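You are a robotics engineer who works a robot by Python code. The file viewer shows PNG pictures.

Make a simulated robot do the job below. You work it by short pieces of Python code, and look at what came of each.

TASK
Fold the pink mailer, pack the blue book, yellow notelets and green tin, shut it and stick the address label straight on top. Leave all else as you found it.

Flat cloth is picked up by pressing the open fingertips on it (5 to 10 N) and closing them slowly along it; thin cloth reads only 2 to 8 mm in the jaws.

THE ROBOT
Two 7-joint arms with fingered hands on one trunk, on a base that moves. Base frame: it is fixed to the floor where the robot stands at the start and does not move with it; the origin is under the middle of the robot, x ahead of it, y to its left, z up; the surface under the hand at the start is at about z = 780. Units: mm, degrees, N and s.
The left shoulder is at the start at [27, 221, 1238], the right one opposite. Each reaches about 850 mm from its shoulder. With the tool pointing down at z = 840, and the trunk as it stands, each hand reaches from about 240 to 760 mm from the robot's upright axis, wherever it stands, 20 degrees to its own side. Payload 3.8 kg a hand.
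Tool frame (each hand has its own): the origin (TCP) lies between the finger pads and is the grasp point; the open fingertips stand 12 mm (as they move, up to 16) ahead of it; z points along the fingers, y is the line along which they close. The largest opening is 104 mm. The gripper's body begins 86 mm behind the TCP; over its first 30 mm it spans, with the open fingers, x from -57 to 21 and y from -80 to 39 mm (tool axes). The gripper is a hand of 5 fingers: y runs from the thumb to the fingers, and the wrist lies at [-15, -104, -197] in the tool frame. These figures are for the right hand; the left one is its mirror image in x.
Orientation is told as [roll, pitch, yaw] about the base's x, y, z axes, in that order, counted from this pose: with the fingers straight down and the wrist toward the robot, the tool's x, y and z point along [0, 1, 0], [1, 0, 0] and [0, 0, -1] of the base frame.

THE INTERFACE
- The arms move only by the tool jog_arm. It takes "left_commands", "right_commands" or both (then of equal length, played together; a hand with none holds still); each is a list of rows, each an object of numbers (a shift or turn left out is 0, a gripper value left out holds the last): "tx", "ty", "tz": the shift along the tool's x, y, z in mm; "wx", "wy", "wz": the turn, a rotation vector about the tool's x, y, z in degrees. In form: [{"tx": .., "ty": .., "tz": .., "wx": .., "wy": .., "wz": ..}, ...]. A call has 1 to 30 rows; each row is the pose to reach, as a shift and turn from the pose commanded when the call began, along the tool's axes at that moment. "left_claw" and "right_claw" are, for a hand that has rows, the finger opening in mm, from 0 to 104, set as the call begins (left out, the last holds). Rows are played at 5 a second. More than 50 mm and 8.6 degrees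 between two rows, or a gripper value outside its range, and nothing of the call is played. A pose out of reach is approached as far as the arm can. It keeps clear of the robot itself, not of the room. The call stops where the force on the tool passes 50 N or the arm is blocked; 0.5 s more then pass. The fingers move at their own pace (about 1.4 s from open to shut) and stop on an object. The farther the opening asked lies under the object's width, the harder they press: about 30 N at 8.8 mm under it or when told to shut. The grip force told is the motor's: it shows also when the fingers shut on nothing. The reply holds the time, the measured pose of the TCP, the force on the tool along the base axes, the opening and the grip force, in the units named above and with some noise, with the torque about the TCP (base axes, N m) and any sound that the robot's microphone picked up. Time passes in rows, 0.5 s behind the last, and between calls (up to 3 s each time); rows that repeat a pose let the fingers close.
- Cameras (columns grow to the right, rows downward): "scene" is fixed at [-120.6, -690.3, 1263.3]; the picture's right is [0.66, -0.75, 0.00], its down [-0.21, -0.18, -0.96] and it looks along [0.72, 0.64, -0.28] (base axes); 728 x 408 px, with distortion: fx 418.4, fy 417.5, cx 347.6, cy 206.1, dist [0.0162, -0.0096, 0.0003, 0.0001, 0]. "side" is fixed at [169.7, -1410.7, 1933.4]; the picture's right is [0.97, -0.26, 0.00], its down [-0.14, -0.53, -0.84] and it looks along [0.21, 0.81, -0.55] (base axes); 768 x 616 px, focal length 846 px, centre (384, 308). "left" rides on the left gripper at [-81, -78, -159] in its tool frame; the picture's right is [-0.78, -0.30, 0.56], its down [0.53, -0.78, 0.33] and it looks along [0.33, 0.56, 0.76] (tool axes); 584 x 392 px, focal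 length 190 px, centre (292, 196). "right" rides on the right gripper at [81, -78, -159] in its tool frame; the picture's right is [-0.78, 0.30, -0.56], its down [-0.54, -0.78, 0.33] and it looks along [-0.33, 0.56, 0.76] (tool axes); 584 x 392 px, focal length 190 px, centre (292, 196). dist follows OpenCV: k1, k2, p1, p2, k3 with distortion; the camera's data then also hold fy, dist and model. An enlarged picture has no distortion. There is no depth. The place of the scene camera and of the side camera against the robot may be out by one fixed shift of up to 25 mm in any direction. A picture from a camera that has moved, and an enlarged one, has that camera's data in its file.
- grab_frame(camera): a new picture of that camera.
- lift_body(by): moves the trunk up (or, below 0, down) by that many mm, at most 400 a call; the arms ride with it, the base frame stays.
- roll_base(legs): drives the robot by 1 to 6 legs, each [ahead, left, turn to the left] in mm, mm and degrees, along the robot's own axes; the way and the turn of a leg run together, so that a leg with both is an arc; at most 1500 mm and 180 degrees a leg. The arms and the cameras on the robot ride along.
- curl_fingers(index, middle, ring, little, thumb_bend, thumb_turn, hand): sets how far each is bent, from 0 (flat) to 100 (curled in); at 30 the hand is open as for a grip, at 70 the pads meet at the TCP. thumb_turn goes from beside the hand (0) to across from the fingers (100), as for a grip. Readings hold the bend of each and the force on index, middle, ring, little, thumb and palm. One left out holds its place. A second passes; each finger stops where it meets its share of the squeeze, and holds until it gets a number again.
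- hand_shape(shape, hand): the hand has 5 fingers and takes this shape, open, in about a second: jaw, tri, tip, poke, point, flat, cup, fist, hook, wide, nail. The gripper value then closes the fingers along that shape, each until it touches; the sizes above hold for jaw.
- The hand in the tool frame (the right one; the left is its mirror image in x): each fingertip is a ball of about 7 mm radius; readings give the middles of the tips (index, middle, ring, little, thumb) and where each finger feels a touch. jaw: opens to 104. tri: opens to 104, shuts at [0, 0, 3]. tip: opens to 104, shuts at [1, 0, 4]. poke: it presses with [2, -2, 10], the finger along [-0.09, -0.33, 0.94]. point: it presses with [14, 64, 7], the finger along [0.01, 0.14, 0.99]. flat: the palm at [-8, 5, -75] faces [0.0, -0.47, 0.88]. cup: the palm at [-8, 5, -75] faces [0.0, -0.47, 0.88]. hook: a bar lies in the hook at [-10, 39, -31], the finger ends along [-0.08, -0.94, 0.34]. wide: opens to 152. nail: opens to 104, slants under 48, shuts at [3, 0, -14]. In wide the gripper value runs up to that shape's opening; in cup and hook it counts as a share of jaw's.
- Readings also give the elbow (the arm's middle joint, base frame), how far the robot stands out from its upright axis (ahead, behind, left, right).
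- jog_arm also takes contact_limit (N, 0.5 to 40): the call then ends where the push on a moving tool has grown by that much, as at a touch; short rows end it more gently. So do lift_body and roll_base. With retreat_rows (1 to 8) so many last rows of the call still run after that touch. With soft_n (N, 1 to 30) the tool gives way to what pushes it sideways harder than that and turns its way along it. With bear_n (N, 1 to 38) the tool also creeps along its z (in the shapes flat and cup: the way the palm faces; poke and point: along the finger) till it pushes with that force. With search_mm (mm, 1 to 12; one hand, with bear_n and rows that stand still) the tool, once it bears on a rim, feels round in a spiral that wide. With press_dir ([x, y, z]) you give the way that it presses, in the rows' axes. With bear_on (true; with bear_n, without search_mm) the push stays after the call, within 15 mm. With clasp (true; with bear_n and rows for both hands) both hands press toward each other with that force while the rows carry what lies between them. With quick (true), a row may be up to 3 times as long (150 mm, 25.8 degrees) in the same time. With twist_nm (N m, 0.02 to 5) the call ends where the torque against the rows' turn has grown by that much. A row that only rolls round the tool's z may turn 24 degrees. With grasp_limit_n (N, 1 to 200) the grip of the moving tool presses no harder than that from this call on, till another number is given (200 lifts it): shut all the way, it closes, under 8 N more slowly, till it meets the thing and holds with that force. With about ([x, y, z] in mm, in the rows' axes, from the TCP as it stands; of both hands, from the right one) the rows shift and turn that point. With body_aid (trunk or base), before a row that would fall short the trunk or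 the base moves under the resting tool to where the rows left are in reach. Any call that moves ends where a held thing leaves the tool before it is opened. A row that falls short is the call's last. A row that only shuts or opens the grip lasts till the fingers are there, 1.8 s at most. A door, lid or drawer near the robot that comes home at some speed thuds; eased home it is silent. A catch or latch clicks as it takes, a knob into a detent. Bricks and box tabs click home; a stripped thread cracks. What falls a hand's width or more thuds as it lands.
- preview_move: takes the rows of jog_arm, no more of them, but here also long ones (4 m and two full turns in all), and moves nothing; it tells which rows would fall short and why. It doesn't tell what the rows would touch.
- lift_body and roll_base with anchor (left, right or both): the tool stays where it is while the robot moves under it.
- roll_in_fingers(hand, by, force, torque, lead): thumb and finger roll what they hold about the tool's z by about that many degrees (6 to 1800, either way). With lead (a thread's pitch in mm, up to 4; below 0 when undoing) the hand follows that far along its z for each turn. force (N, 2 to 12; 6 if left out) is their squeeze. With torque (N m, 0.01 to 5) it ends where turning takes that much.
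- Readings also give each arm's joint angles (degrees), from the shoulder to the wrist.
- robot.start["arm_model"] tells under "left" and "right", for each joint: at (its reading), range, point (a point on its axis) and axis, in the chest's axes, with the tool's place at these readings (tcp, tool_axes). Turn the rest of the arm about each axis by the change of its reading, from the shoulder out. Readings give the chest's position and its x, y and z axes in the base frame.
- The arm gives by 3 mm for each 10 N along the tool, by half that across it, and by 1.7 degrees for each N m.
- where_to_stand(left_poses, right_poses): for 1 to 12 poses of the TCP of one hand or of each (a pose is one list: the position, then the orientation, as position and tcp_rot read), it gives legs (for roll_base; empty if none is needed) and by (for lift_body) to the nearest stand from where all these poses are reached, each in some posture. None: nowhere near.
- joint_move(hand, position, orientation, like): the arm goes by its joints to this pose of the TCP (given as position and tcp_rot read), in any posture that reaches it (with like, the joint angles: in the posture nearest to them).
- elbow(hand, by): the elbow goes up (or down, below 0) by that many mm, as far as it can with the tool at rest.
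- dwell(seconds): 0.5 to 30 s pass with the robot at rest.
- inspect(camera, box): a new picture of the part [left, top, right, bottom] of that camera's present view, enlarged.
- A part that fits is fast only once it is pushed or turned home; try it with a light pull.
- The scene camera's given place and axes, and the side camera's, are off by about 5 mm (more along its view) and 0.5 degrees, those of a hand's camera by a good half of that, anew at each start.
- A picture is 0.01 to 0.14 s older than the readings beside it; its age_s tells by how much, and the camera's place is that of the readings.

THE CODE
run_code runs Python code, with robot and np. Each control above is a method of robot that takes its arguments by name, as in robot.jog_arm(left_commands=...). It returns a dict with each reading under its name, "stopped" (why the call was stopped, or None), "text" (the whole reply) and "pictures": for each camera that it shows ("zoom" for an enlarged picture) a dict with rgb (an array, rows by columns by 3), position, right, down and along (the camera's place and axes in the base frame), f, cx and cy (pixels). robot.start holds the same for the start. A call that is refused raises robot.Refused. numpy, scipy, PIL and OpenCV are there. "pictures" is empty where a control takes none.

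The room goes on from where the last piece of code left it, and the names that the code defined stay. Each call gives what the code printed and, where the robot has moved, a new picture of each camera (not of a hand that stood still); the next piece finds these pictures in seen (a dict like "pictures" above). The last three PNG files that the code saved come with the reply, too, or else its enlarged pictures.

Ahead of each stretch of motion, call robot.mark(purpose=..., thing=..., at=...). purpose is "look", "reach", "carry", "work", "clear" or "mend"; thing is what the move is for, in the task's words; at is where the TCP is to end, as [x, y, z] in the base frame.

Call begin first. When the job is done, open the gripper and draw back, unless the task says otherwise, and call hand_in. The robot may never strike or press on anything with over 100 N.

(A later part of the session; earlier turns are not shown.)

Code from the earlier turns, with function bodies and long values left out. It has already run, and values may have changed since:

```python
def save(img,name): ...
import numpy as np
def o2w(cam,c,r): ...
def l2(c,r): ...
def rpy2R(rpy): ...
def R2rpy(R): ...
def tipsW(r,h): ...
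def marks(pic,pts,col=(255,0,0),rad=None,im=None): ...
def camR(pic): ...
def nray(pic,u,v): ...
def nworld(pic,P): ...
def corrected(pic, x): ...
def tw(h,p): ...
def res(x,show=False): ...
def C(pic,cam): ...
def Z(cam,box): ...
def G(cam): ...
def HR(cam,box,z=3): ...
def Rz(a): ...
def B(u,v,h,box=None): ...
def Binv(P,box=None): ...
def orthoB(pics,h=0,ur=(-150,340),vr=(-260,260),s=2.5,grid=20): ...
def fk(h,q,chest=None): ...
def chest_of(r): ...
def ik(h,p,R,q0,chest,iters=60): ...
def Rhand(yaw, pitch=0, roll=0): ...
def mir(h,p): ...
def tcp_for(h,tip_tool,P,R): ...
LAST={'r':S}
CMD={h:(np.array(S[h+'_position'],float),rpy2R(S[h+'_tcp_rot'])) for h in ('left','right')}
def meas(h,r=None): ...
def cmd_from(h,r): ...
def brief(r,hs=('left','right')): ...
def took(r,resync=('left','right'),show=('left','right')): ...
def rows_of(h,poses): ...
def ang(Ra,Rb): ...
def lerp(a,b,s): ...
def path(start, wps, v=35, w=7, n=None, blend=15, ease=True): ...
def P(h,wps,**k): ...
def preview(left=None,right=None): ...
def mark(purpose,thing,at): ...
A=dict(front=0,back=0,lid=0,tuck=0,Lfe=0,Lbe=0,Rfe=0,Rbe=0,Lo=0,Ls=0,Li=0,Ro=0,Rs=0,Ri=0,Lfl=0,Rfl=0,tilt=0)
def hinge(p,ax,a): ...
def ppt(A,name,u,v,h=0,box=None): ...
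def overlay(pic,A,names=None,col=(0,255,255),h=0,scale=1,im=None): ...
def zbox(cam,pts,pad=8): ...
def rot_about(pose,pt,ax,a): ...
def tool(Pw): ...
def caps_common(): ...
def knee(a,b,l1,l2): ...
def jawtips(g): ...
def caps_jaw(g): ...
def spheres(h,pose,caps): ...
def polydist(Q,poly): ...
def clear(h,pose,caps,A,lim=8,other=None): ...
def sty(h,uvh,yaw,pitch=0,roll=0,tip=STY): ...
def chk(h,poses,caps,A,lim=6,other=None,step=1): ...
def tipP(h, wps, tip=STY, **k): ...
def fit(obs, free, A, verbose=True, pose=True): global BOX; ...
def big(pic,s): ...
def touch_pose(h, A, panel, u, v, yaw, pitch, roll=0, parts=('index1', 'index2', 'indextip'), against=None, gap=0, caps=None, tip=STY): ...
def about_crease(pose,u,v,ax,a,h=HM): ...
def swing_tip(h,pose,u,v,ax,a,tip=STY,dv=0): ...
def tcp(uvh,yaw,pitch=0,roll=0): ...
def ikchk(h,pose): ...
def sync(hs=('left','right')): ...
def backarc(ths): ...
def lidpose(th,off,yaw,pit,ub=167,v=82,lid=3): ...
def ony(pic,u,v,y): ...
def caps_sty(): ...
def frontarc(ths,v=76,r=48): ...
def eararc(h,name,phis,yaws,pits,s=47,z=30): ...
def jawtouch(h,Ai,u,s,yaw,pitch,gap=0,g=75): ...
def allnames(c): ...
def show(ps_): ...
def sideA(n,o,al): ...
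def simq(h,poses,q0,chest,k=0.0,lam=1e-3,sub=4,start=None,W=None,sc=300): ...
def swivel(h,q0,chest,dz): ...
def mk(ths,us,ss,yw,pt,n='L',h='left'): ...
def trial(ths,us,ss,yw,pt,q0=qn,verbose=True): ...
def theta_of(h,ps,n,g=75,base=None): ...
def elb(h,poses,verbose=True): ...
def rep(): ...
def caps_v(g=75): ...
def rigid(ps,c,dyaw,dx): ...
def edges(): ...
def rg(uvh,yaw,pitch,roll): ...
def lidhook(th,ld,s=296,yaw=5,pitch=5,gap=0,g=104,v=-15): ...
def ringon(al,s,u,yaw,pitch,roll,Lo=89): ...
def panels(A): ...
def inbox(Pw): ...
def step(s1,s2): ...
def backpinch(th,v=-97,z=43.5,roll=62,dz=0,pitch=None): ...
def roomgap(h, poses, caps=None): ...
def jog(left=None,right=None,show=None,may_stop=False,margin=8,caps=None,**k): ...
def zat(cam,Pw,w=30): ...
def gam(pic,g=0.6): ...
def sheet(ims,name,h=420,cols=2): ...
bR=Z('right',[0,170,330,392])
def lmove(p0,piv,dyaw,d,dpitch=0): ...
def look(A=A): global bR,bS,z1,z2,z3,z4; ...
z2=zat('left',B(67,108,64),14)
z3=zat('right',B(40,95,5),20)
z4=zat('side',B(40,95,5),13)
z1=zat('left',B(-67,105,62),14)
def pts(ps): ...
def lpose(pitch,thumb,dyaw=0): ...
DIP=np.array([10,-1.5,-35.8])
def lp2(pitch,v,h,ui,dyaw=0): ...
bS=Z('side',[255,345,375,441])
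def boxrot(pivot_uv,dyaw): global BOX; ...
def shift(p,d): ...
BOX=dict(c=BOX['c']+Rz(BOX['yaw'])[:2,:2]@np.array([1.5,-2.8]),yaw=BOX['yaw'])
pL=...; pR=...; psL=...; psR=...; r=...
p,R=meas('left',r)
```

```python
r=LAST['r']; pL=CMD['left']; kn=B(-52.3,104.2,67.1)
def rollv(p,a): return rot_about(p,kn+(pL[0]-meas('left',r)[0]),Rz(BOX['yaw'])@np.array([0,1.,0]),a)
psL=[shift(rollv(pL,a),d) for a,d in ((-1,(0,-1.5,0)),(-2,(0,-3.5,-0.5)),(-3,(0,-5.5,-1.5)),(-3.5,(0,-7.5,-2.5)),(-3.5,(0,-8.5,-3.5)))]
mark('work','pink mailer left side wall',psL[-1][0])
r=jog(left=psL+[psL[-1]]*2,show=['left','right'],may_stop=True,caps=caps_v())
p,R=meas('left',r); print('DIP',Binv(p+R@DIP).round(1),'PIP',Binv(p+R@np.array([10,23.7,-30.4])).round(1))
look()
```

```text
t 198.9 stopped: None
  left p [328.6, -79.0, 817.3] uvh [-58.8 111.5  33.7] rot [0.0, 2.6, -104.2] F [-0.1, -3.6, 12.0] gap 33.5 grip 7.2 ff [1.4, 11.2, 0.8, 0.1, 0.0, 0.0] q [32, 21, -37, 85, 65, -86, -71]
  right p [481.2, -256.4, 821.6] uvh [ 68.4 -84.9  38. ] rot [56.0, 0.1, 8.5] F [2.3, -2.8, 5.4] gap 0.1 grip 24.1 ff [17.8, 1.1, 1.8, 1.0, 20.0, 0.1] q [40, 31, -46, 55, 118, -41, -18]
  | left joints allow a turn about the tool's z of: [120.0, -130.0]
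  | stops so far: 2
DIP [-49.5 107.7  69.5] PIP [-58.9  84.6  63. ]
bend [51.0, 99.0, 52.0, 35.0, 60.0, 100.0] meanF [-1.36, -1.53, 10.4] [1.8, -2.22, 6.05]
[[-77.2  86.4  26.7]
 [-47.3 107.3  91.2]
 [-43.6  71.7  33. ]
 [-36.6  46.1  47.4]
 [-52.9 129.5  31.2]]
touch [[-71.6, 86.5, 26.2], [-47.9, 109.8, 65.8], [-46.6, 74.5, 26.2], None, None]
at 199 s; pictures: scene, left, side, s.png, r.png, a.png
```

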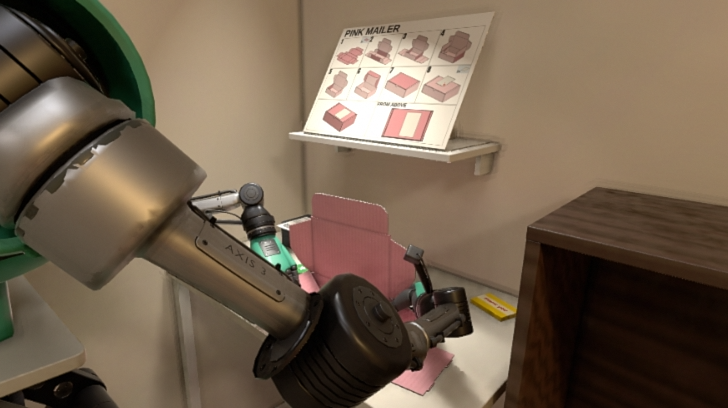

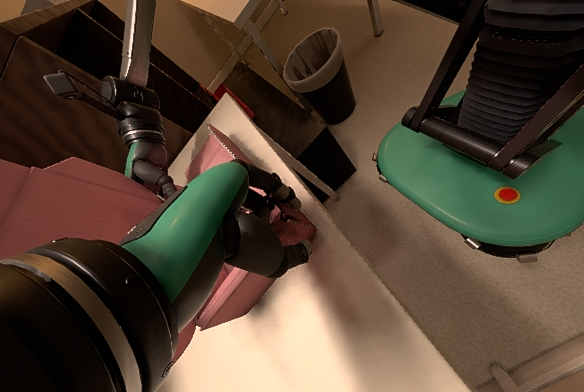

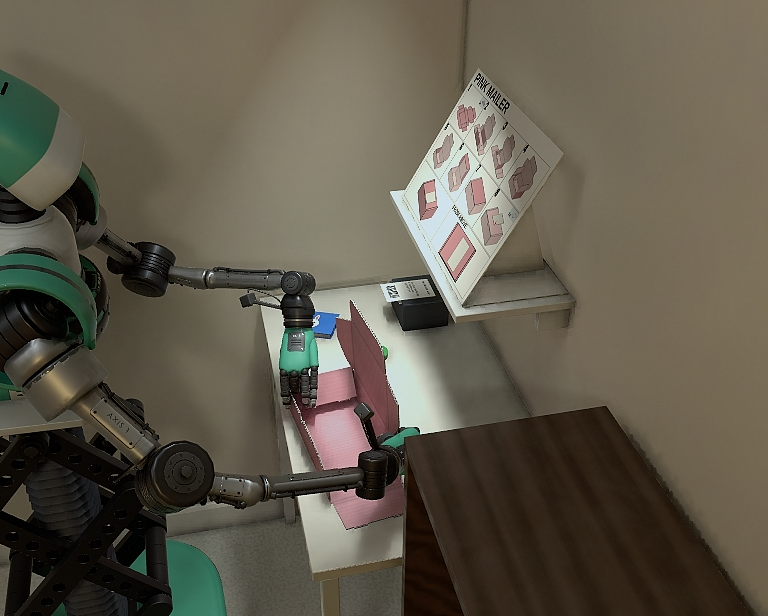

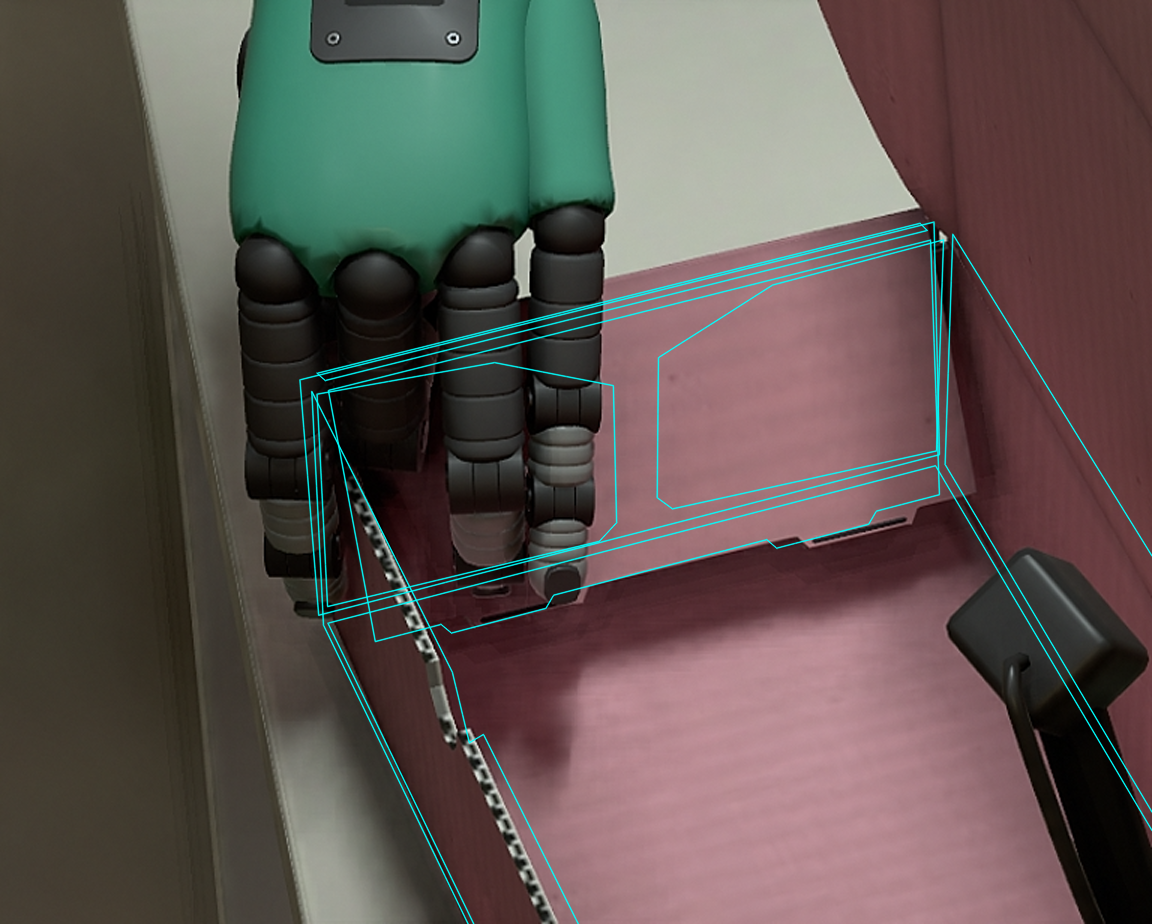

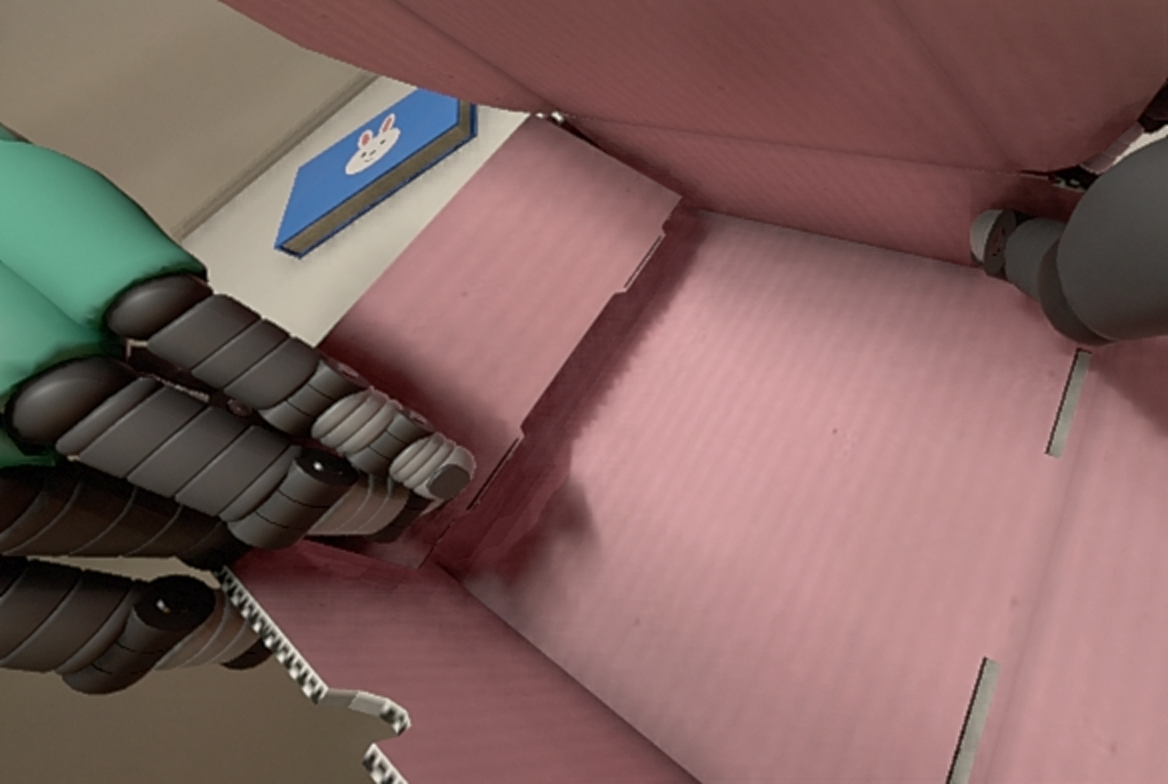

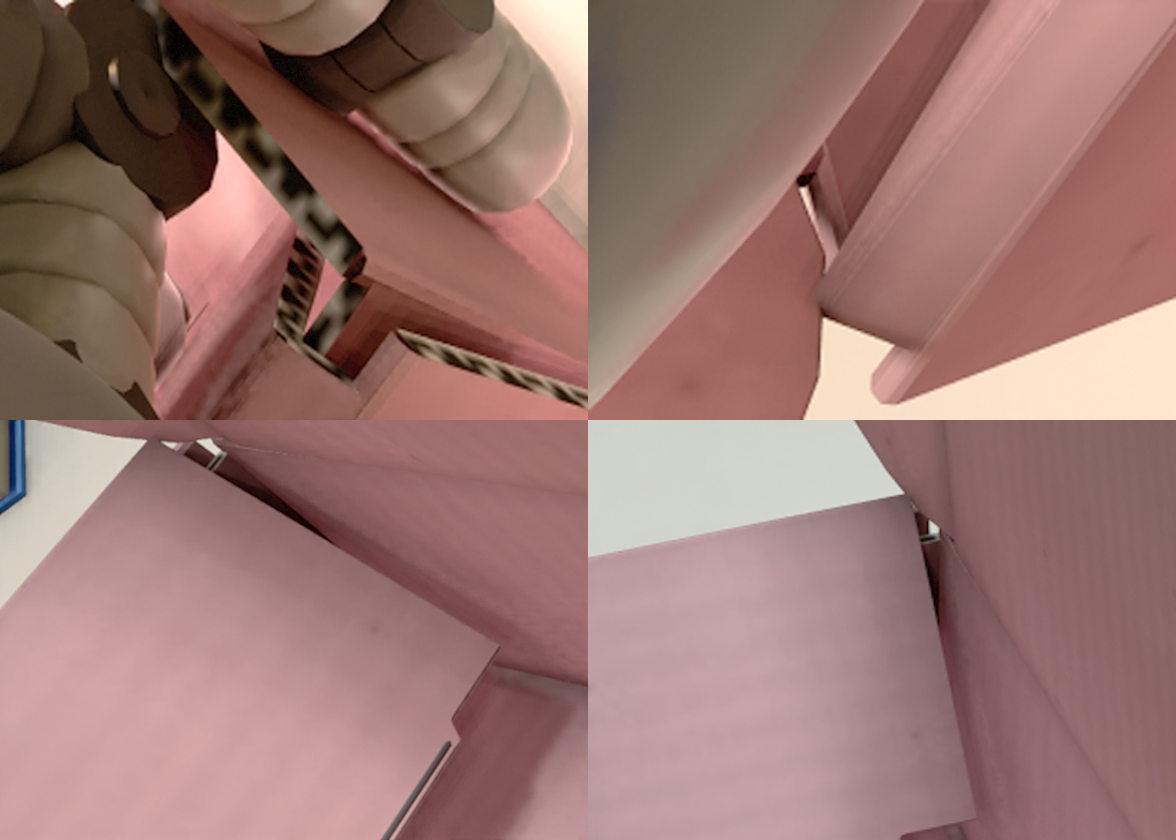

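```python
k=1/1.5; m=0.5
obs=[(bR,1068*m,404*m,'base',36.5,-101.5,0),(bR,682*m,198*m,'Li',63.5,238.8,-3),(bR,418*m,567*m,'Li',-63.5,238.8,-3),(bR,532*m,113*m,'Li',66.7,177,-3),
(bS,431*k,657*k,'front',-132.3,10,-1.5),(bS,467*k,733*k,'front',-132.3,-10,-1.5),(bS,974*k,492*k,'Li',63.5,238.8,-3),(bS,921*k,208*k,'Li',66.7,177,-3),(bS,943*k,241*k,'back',129.5,105.3,-1.5),
(z2,890*584/588,403*392/420,'Lo',70.5,171.5,-3) ]
obs[-1]=(z2,(890-588)*z2['rgb'].shape[1]/588,403*z2['rgb'].shape[0]/420,'Lo',70.5,171.5,-3)
obs+=[(z1,352*z1['rgb'].shape[1]/588,280*z1['rgb'].shape[0]/420,'front',-132.3,105.3,0),(z1,412*z1['rgb'].shape[1]/588,348*z1['rgb'].shape[0]/420,'Lo',-70.5,171.5,-3),(z1,277*z1['rgb'].shape[1]/588,328*z1['rgb'].shape[0]/420,'Li',-66.7,177,-3)]
bS2=Z('side',[275,410,415,535]); save(big(bS2,1.5)['rgb'],'s2.png')
fit(obs,['front','back','Lo','Ls','Li'],A); rep()
save(overlay(bS2,A,None,scale=1.5),'s2.png'); sheet([overlay(gam(z),A,['Lo','Ls','Li','Lfe','Lbe'],h=-3) for z in (z1,z2,z3,z4)],'b.png')
r=LAST['r'];p,R=meas('left',r); print(Binv(p).round(1),'touch',[None if t is None else Binv(p+R@np.array(t)).round(1).tolist() for t in r['left_touch']], r['left_touch'], r['left_fingertips'])
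```

```text
c [ 400.7 -179.7] yaw 5.97 {'front': np.float64(88.4), 'back': np.float64(90.1), 'Lo': np.float64(85.0), 'Ls': np.float64(45.2), 'Li': np.float64(102.4)} err [1.4 0.7 0.2 0.8 1.2 1.9 0.6 1.7 0.7 0.9 1.1 0.8 1.3]
Lfe -127.5 144 [-31.9 103.8  58.1]
Lfe -114 170 [ -5.6 103.8  45.3]
Lbe 127 144 [ 30.2 103.8  56.4]
Lbe 114 169.5 [  4.7 103.8  43.4]
Lo 0 171.5 [  0.  111.4  62.6]
Li 0 177 [ -0.  110.5  65.7]
Li 0 238.8 [ 0.  73.  16.6]
[[-78.9 225.3   1. ]
 [-49.7 160.9 -20.8]
 [-44.8 228.7 -13.7]
 [-37.  232.5 -42.6]
 [-56.  195.2  33.2]]
[-61.3 107.7  33.7] touch [[-73.3, 82.3, 26.2], [-50.4, 106.3, 65.8], [-48.0, 71.1, 26.2], None, None] [[-2.5, 28.3, 6.2], [10.7, -3.9, -32.0], [25.1, 30.1, 6.1], None, None] [[-7.7, 30.5, 5.6], [12.2, -2.9, -57.4], [29.0, 31.3, -0.7], [45.1, 51.7, -16.1], [-1.3, -18.7, 3.4]]
at 199 s; pictures: s2.png, b.png
```

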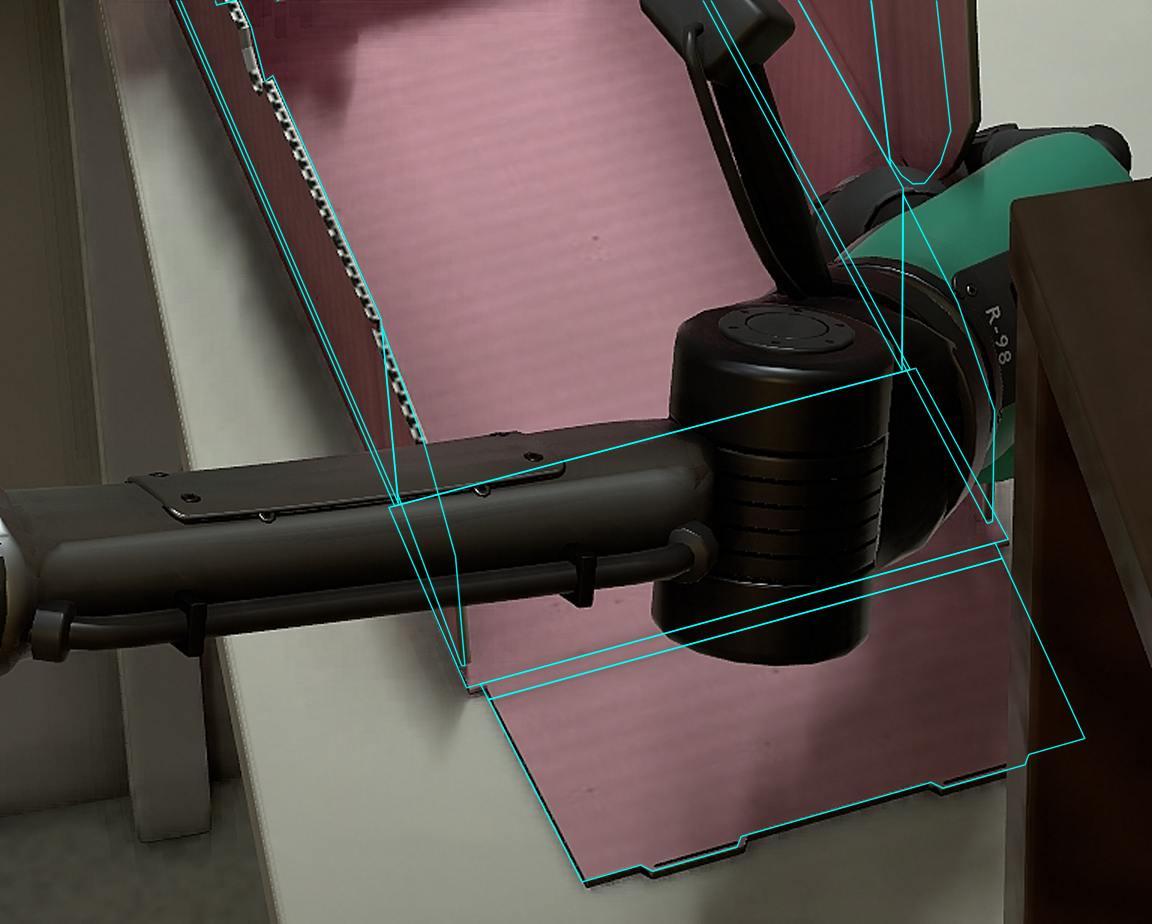

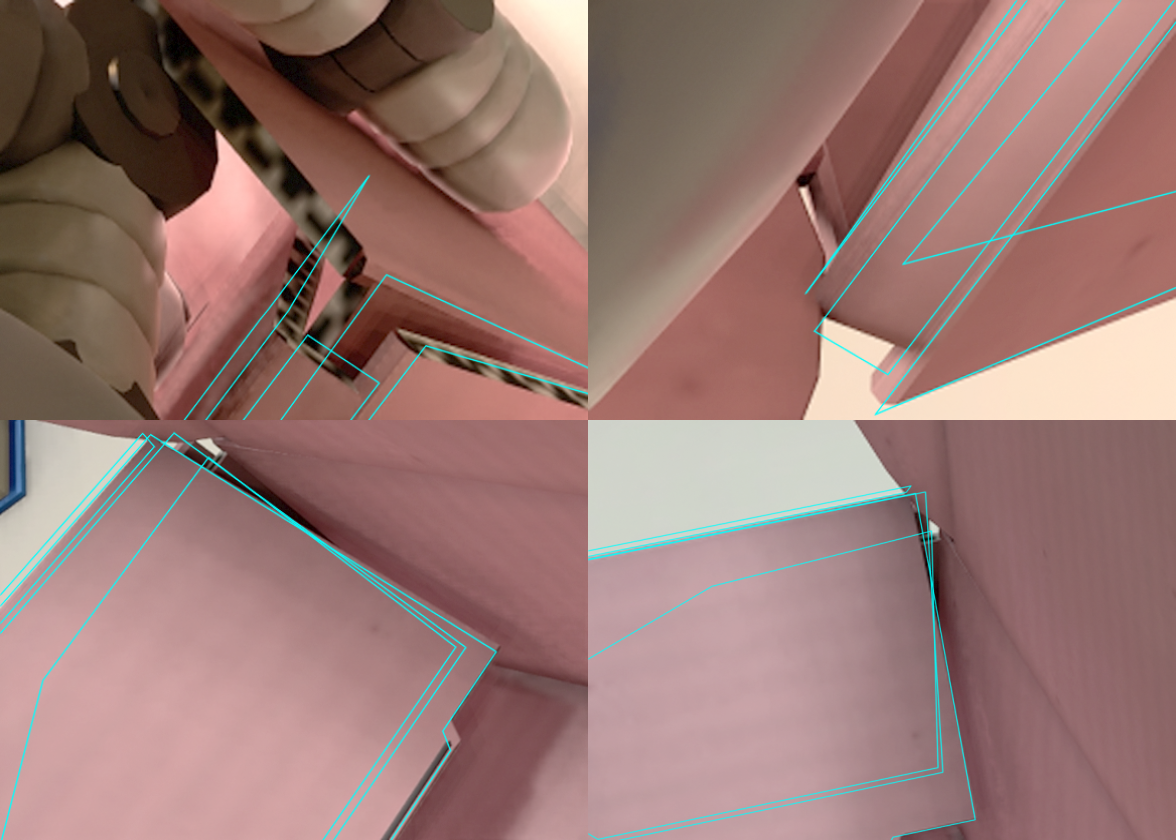

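```python
r=robot.curl_fingers(hand='left',thumb_bend=71); LAST['r']=r; brief(r,['left'])
r=robot.dwell(seconds=0.5); LAST['r']=r; brief(r)
p,R=meas('left',r); print(Binv(p).round(1),'touch',[None if t is None else Binv(p+R@np.array(t)).round(1).tolist() for t in r['left_touch']], r['left_bend'], r['left_fingertips'])
print(Binv(CMD['left'][0]).round(1))
look()
```

```text
t 200.2 stopped: None
  left p [328.6, -76.7, 817.7] uvh [-61.  110.   34.1] rot [0.3, 3.2, -103.9] F [0.6, 1.3, 12.3] gap 25.1 grip 15.1 ff [1.9, 14.7, 1.7, 0.1, 12.0, 0.1] q [32, 21, -37, 85, 65, -86, -71]
  | stops so far: 2
t 200.8 stopped: None
  left p [328.6, -76.7, 817.7] uvh [-61.  110.   34.1] rot [0.1, 3.1, -104.0] F [0.0, 1.3, 11.0] gap 25.1 grip 15.1 ff [1.8, 14.8, 1.6, 0.1, 11.8, 0.0] q [32, 21, -37, 85, 65, -86, -71]
  right p [481.0, -256.0, 821.5] uvh [ 71.9 -84.2  37.9] rot [56.0, 0.2, 8.5] F [0.8, -1.6, 6.7] gap 0.1 grip 23.8 ff [17.6, 1.0, 1.6, 0.7, 20.5, 0.2] q [40, 31, -46, 55, 118, -41, -18]
  | stops so far: 2
[-61.  110.   34.1] touch [[-74.0, 82.6, 27.1], [-52.4, 108.3, 67.6], [-48.9, 72.0, 27.1], None, [-58.9, 112.8, 31.3]] [50.0, 100.0, 51.0, 35.0, 72.0, 100.0] [[-8.3, 30.9, 6.3], [9.8, -4.4, -60.1], [27.8, 33.4, 0.7], [45.1, 51.7, -16.1], [-0.3, -8.4, 2.4]]
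[-61.2 108.3  30.1]
bend [50.0, 100.0, 51.0, 35.0, 72.0, 100.0] meanF [0.3, 0.96, 10.97] [1.19, -1.69, 6.49]
[[-79.2  84.1  26.1]
 [-51.5 107.8  94.4]
 [-46.3  69.2  31.6]
 [-36.6  45.3  47.5]
 [-58.4 118.1  32.2]]
touch [[-74.0, 82.6, 27.1], [-52.4, 108.3, 67.6], [-48.9, 72.0, 27.1], None, [-58.9, 112.8, 31.3]]
at 201 s; pictures: scene, left, side, s.png, r.png, a.png
```

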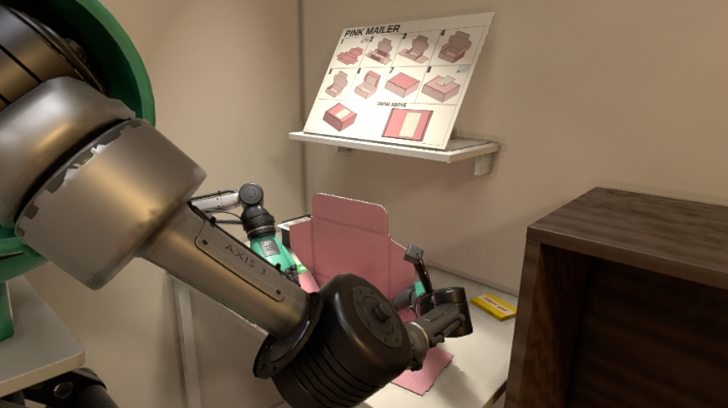

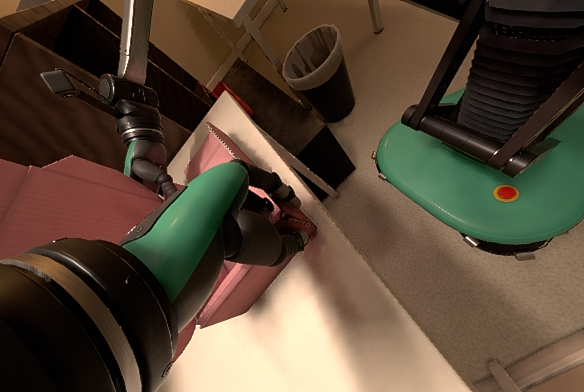

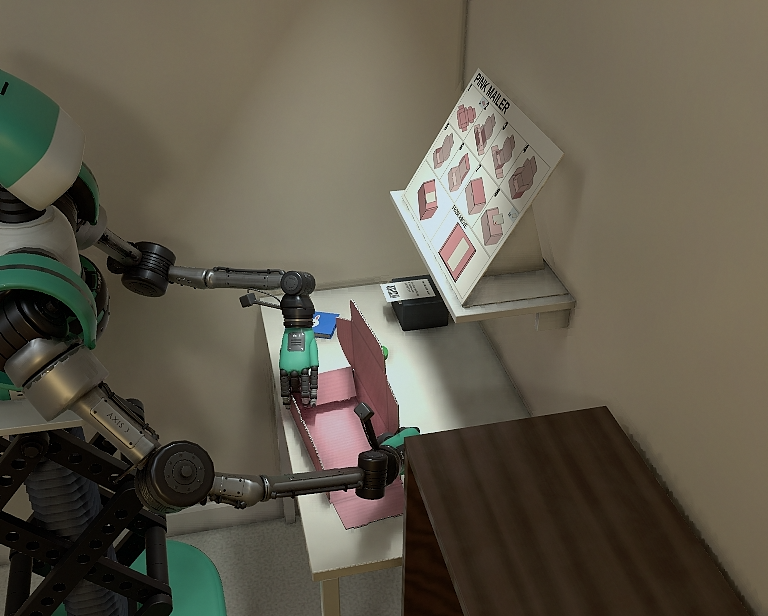

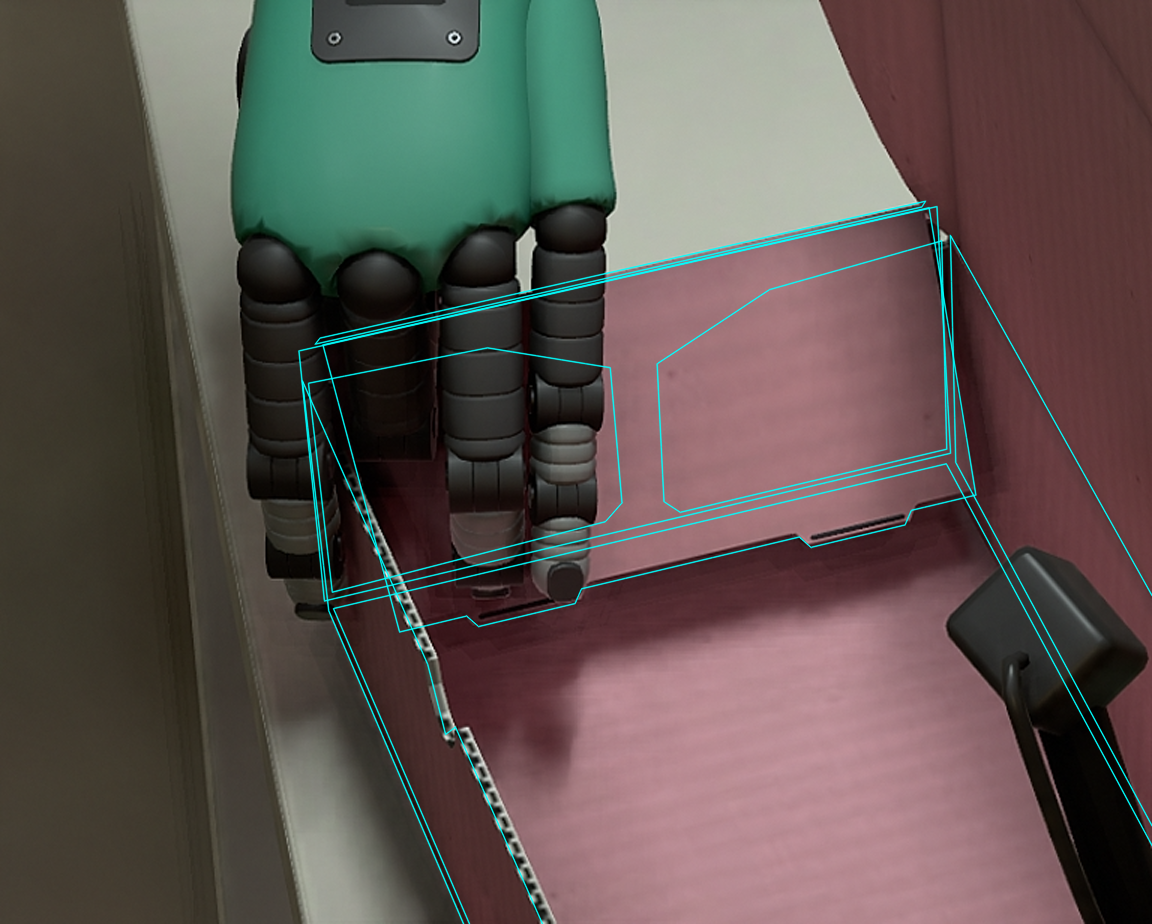

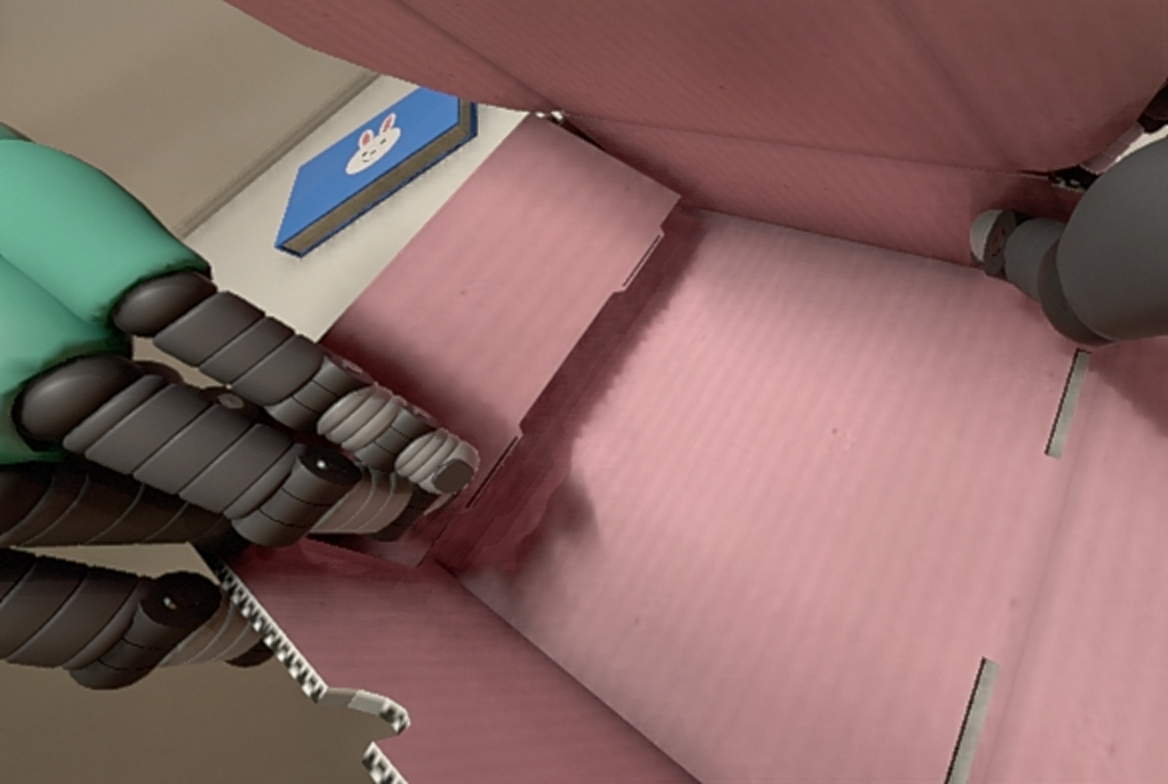

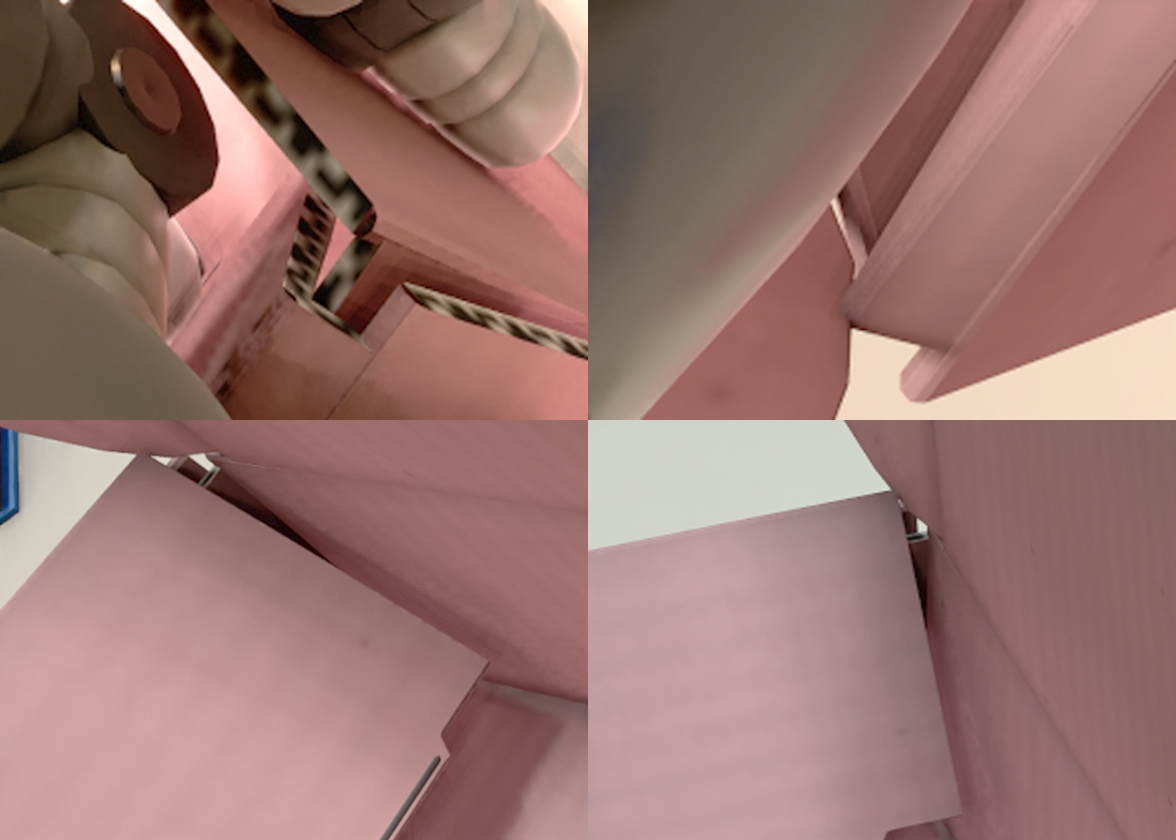

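```python
pL=CMD['left']; th=pL[0]+pL[1]@np.array([-0.3,-8.4,2.4])
psL=[lmove(pL,th,0,d,a) for a,d in ((-2,(0,-0.5,2.5)),(-6,(0,-1.5,5)),(-11,(0.3,-3,6)),(-15.5,(0.6,-4.5,6)),(-17.5,(0.8,-5.5,5.5)))]
o=elb('left',psL)
mark('work','pink mailer left side wall',psL[-1][0])
r=jog(left=psL+[psL[-1]]*2,show=['left','right'],may_stop=True,caps=caps_v())
p,R=meas('left',r); print('DIP',Binv(p+R@DIP).round(1),'PIP',Binv(p+R@np.array([10,23.7,-30.4])).round(1))
A.update(Lo=90)
look()
```

```text
left elbow x 53.0 75.0 y 171.0 177.0 z 989.0 999.0 q end [ 26.  21. -28.  84.  78. -82. -85.] margin [ 92.  44. 111.  59.  86.  29.  87.]
t 202.5 stopped: None
  left p [330.0, -79.9, 822.0] uvh [-60.  106.7  38.4] rot [5.9, -13.0, -104.3] F [-6.2, 7.3, 2.9] gap 26.4 grip 12.4 ff [1.6, 10.2, 0.8, 0.1, 12.6, 0.0] q [25, 22, -28, 84, 78, -82, -84]
  right p [482.1, -256.7, 819.8] uvh [ 72.9 -85.   36.2] rot [55.8, 0.0, 8.5] F [3.9, -4.5, 5.7] gap 0.1 grip 24.2 ff [17.8, 1.8, 2.5, 1.6, 20.1, 0.0] q [40, 31, -46, 55, 118, -41, -19]
  | left joints allow a turn about the tool's z of: [120.0, -100.0]
  | stops so far: 2
DIP [-50.7 113.6  73.8] PIP [-59.1  89.2  74.2]
bend [49.0, 100.0, 52.0, 35.0, 68.0, 100.0] meanF [-5.0, 5.71, 2.4] [3.01, -3.98, 5.68]
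[[-77.5  78.6  39.6]
 [-49.8 125.6  94.5]
 [-44.1  69.8  47.9]
 [-35.3  48.8  70.2]
 [-57.  113.2  34.2]]
touch [[-72.0, 78.9, 38.9], [-53.8, 105.0, 69.4], [-44.8, 72.9, 44.9], None, [-57.0, 108.6, 35.2]]
at 203 s; pictures: scene, left, side, s.png, r.png, a.png
```

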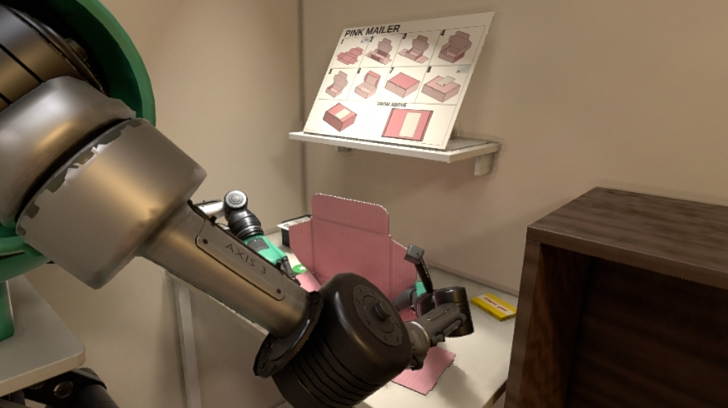

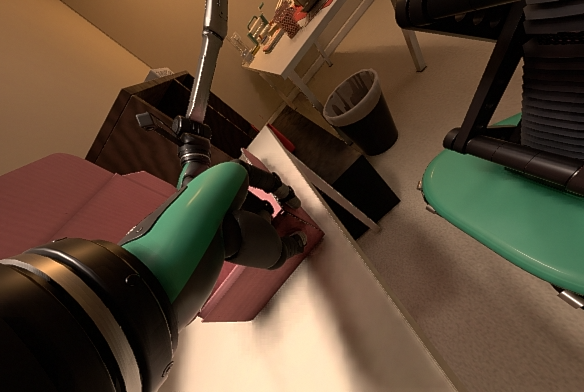

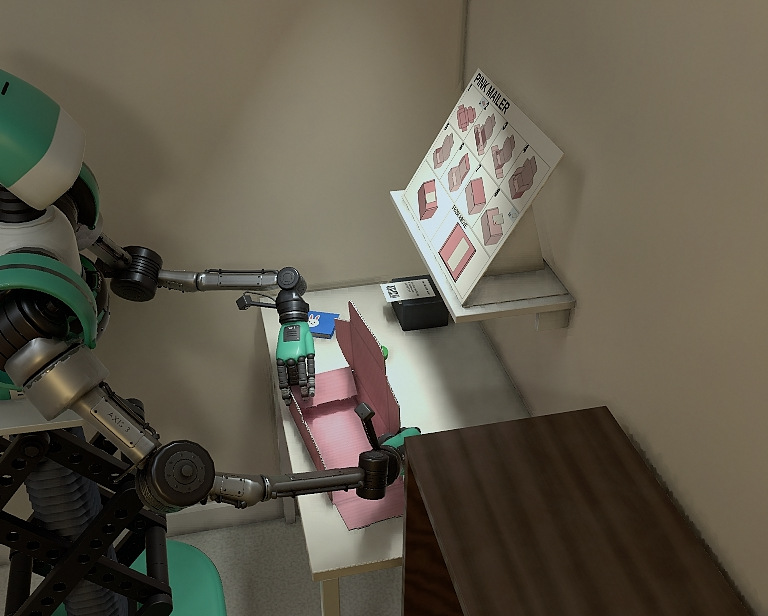

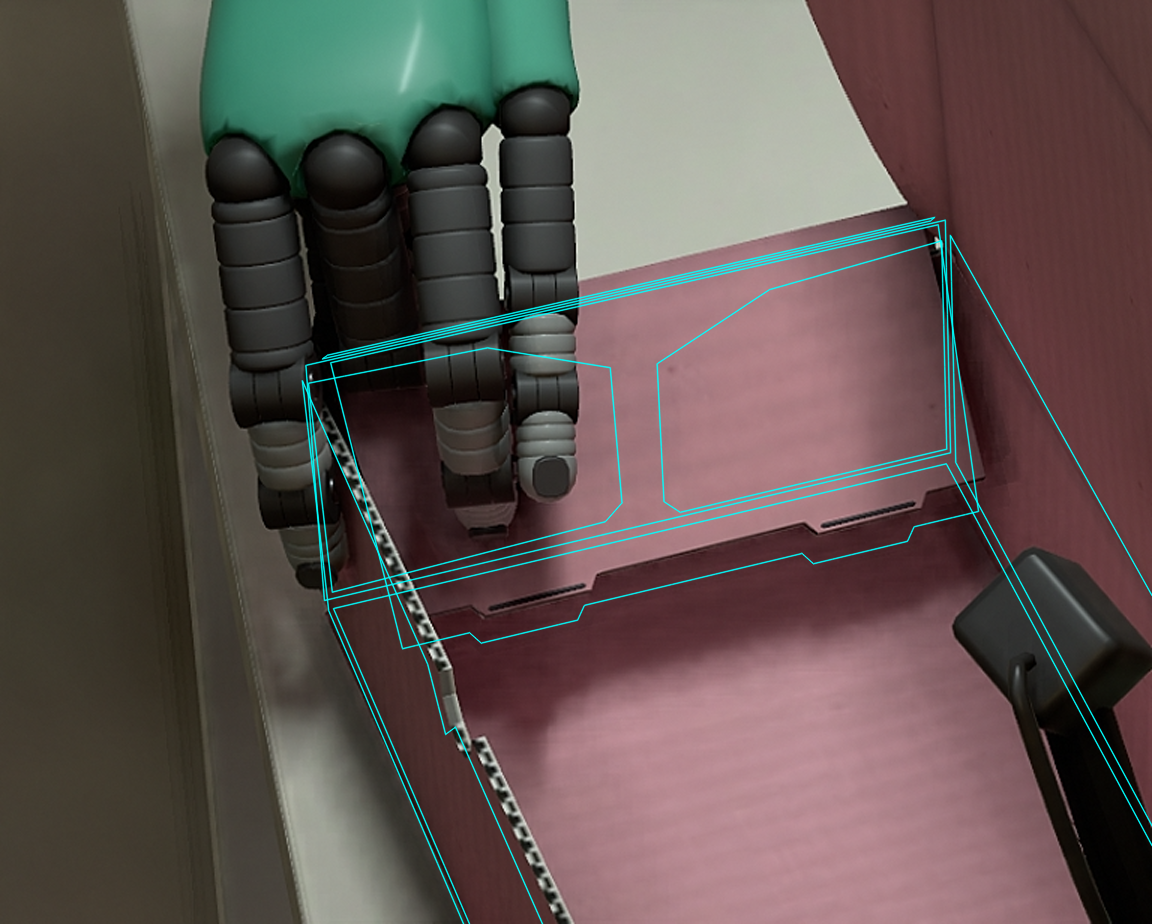

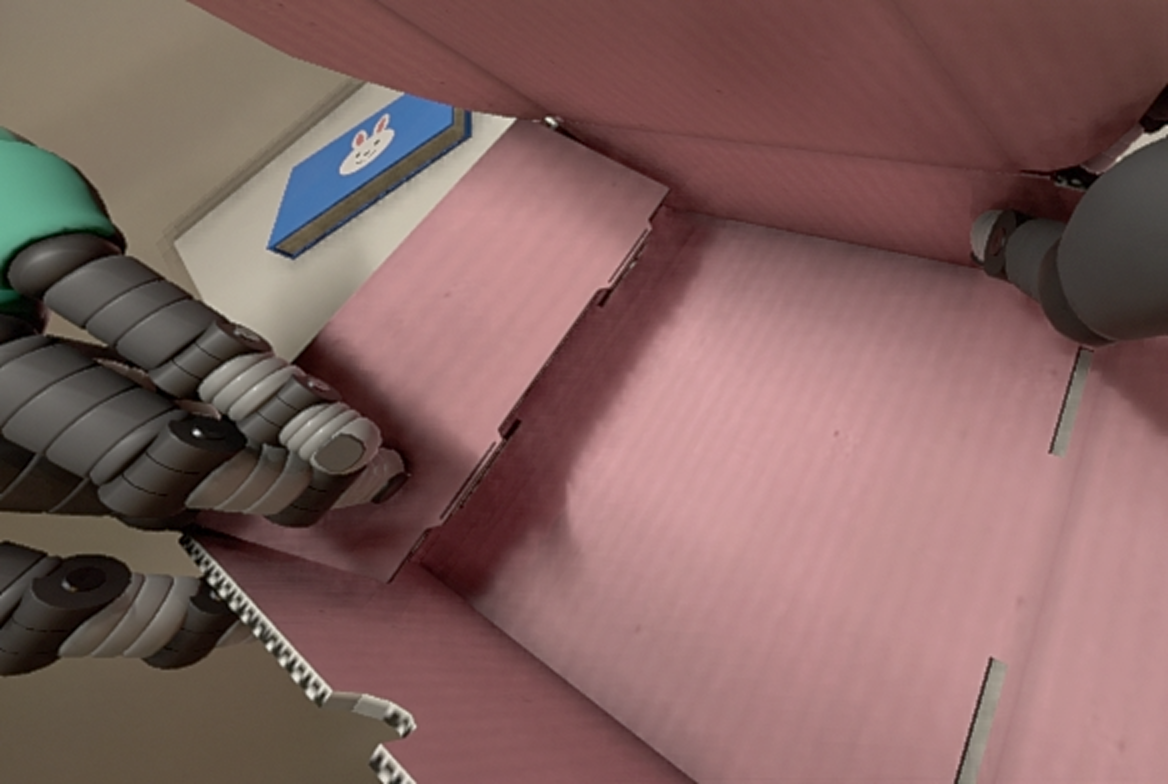

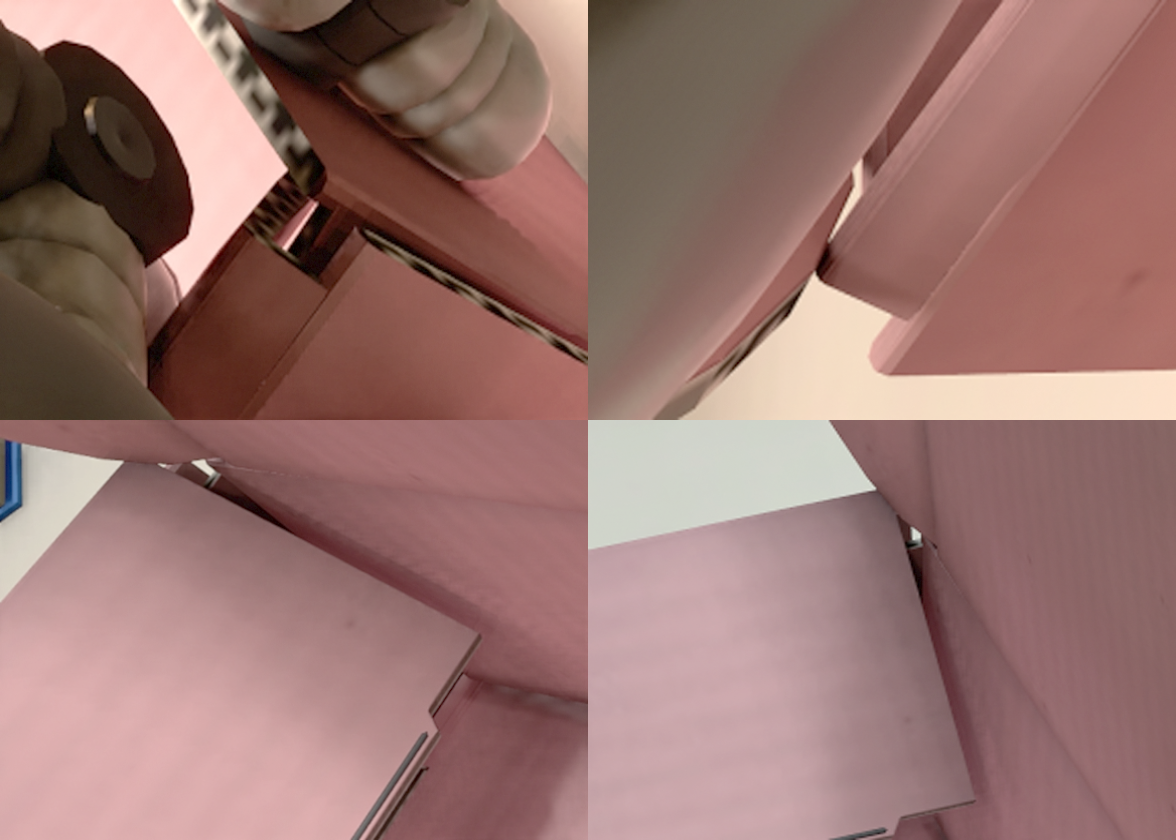

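```python
z2=zat('left',B(66,110,68),16); z3=zat('right',B(66,108,66),14); z4=zat('side',B(66,108,66),10); z5=zat('scene',B(66,108,66),12)
sheet([gam(z)['rgb'] for z in (z2,z3,z4,z5)],'a.png',h=520)
for nm,u,v in (('Lfl',134.5,96.5),('Lfl',136,105),('Lfl',141,114),('Lfl',150,124)): print(Binv(ppt(dict(A,lid=6),nm,u,v)).round(1))
z1=zat('left',B(-60,106,66),22); save(big(gam(z1,0.55),2)['rgb'],'c.png')
```

```text
[67.2 96.  63.8]
[ 64.3 104.1  65. ]
[ 60.9 112.6  69.7]
[ 56.8 122.1  78.3]
at 203 s; pictures: a.png, c.png
```

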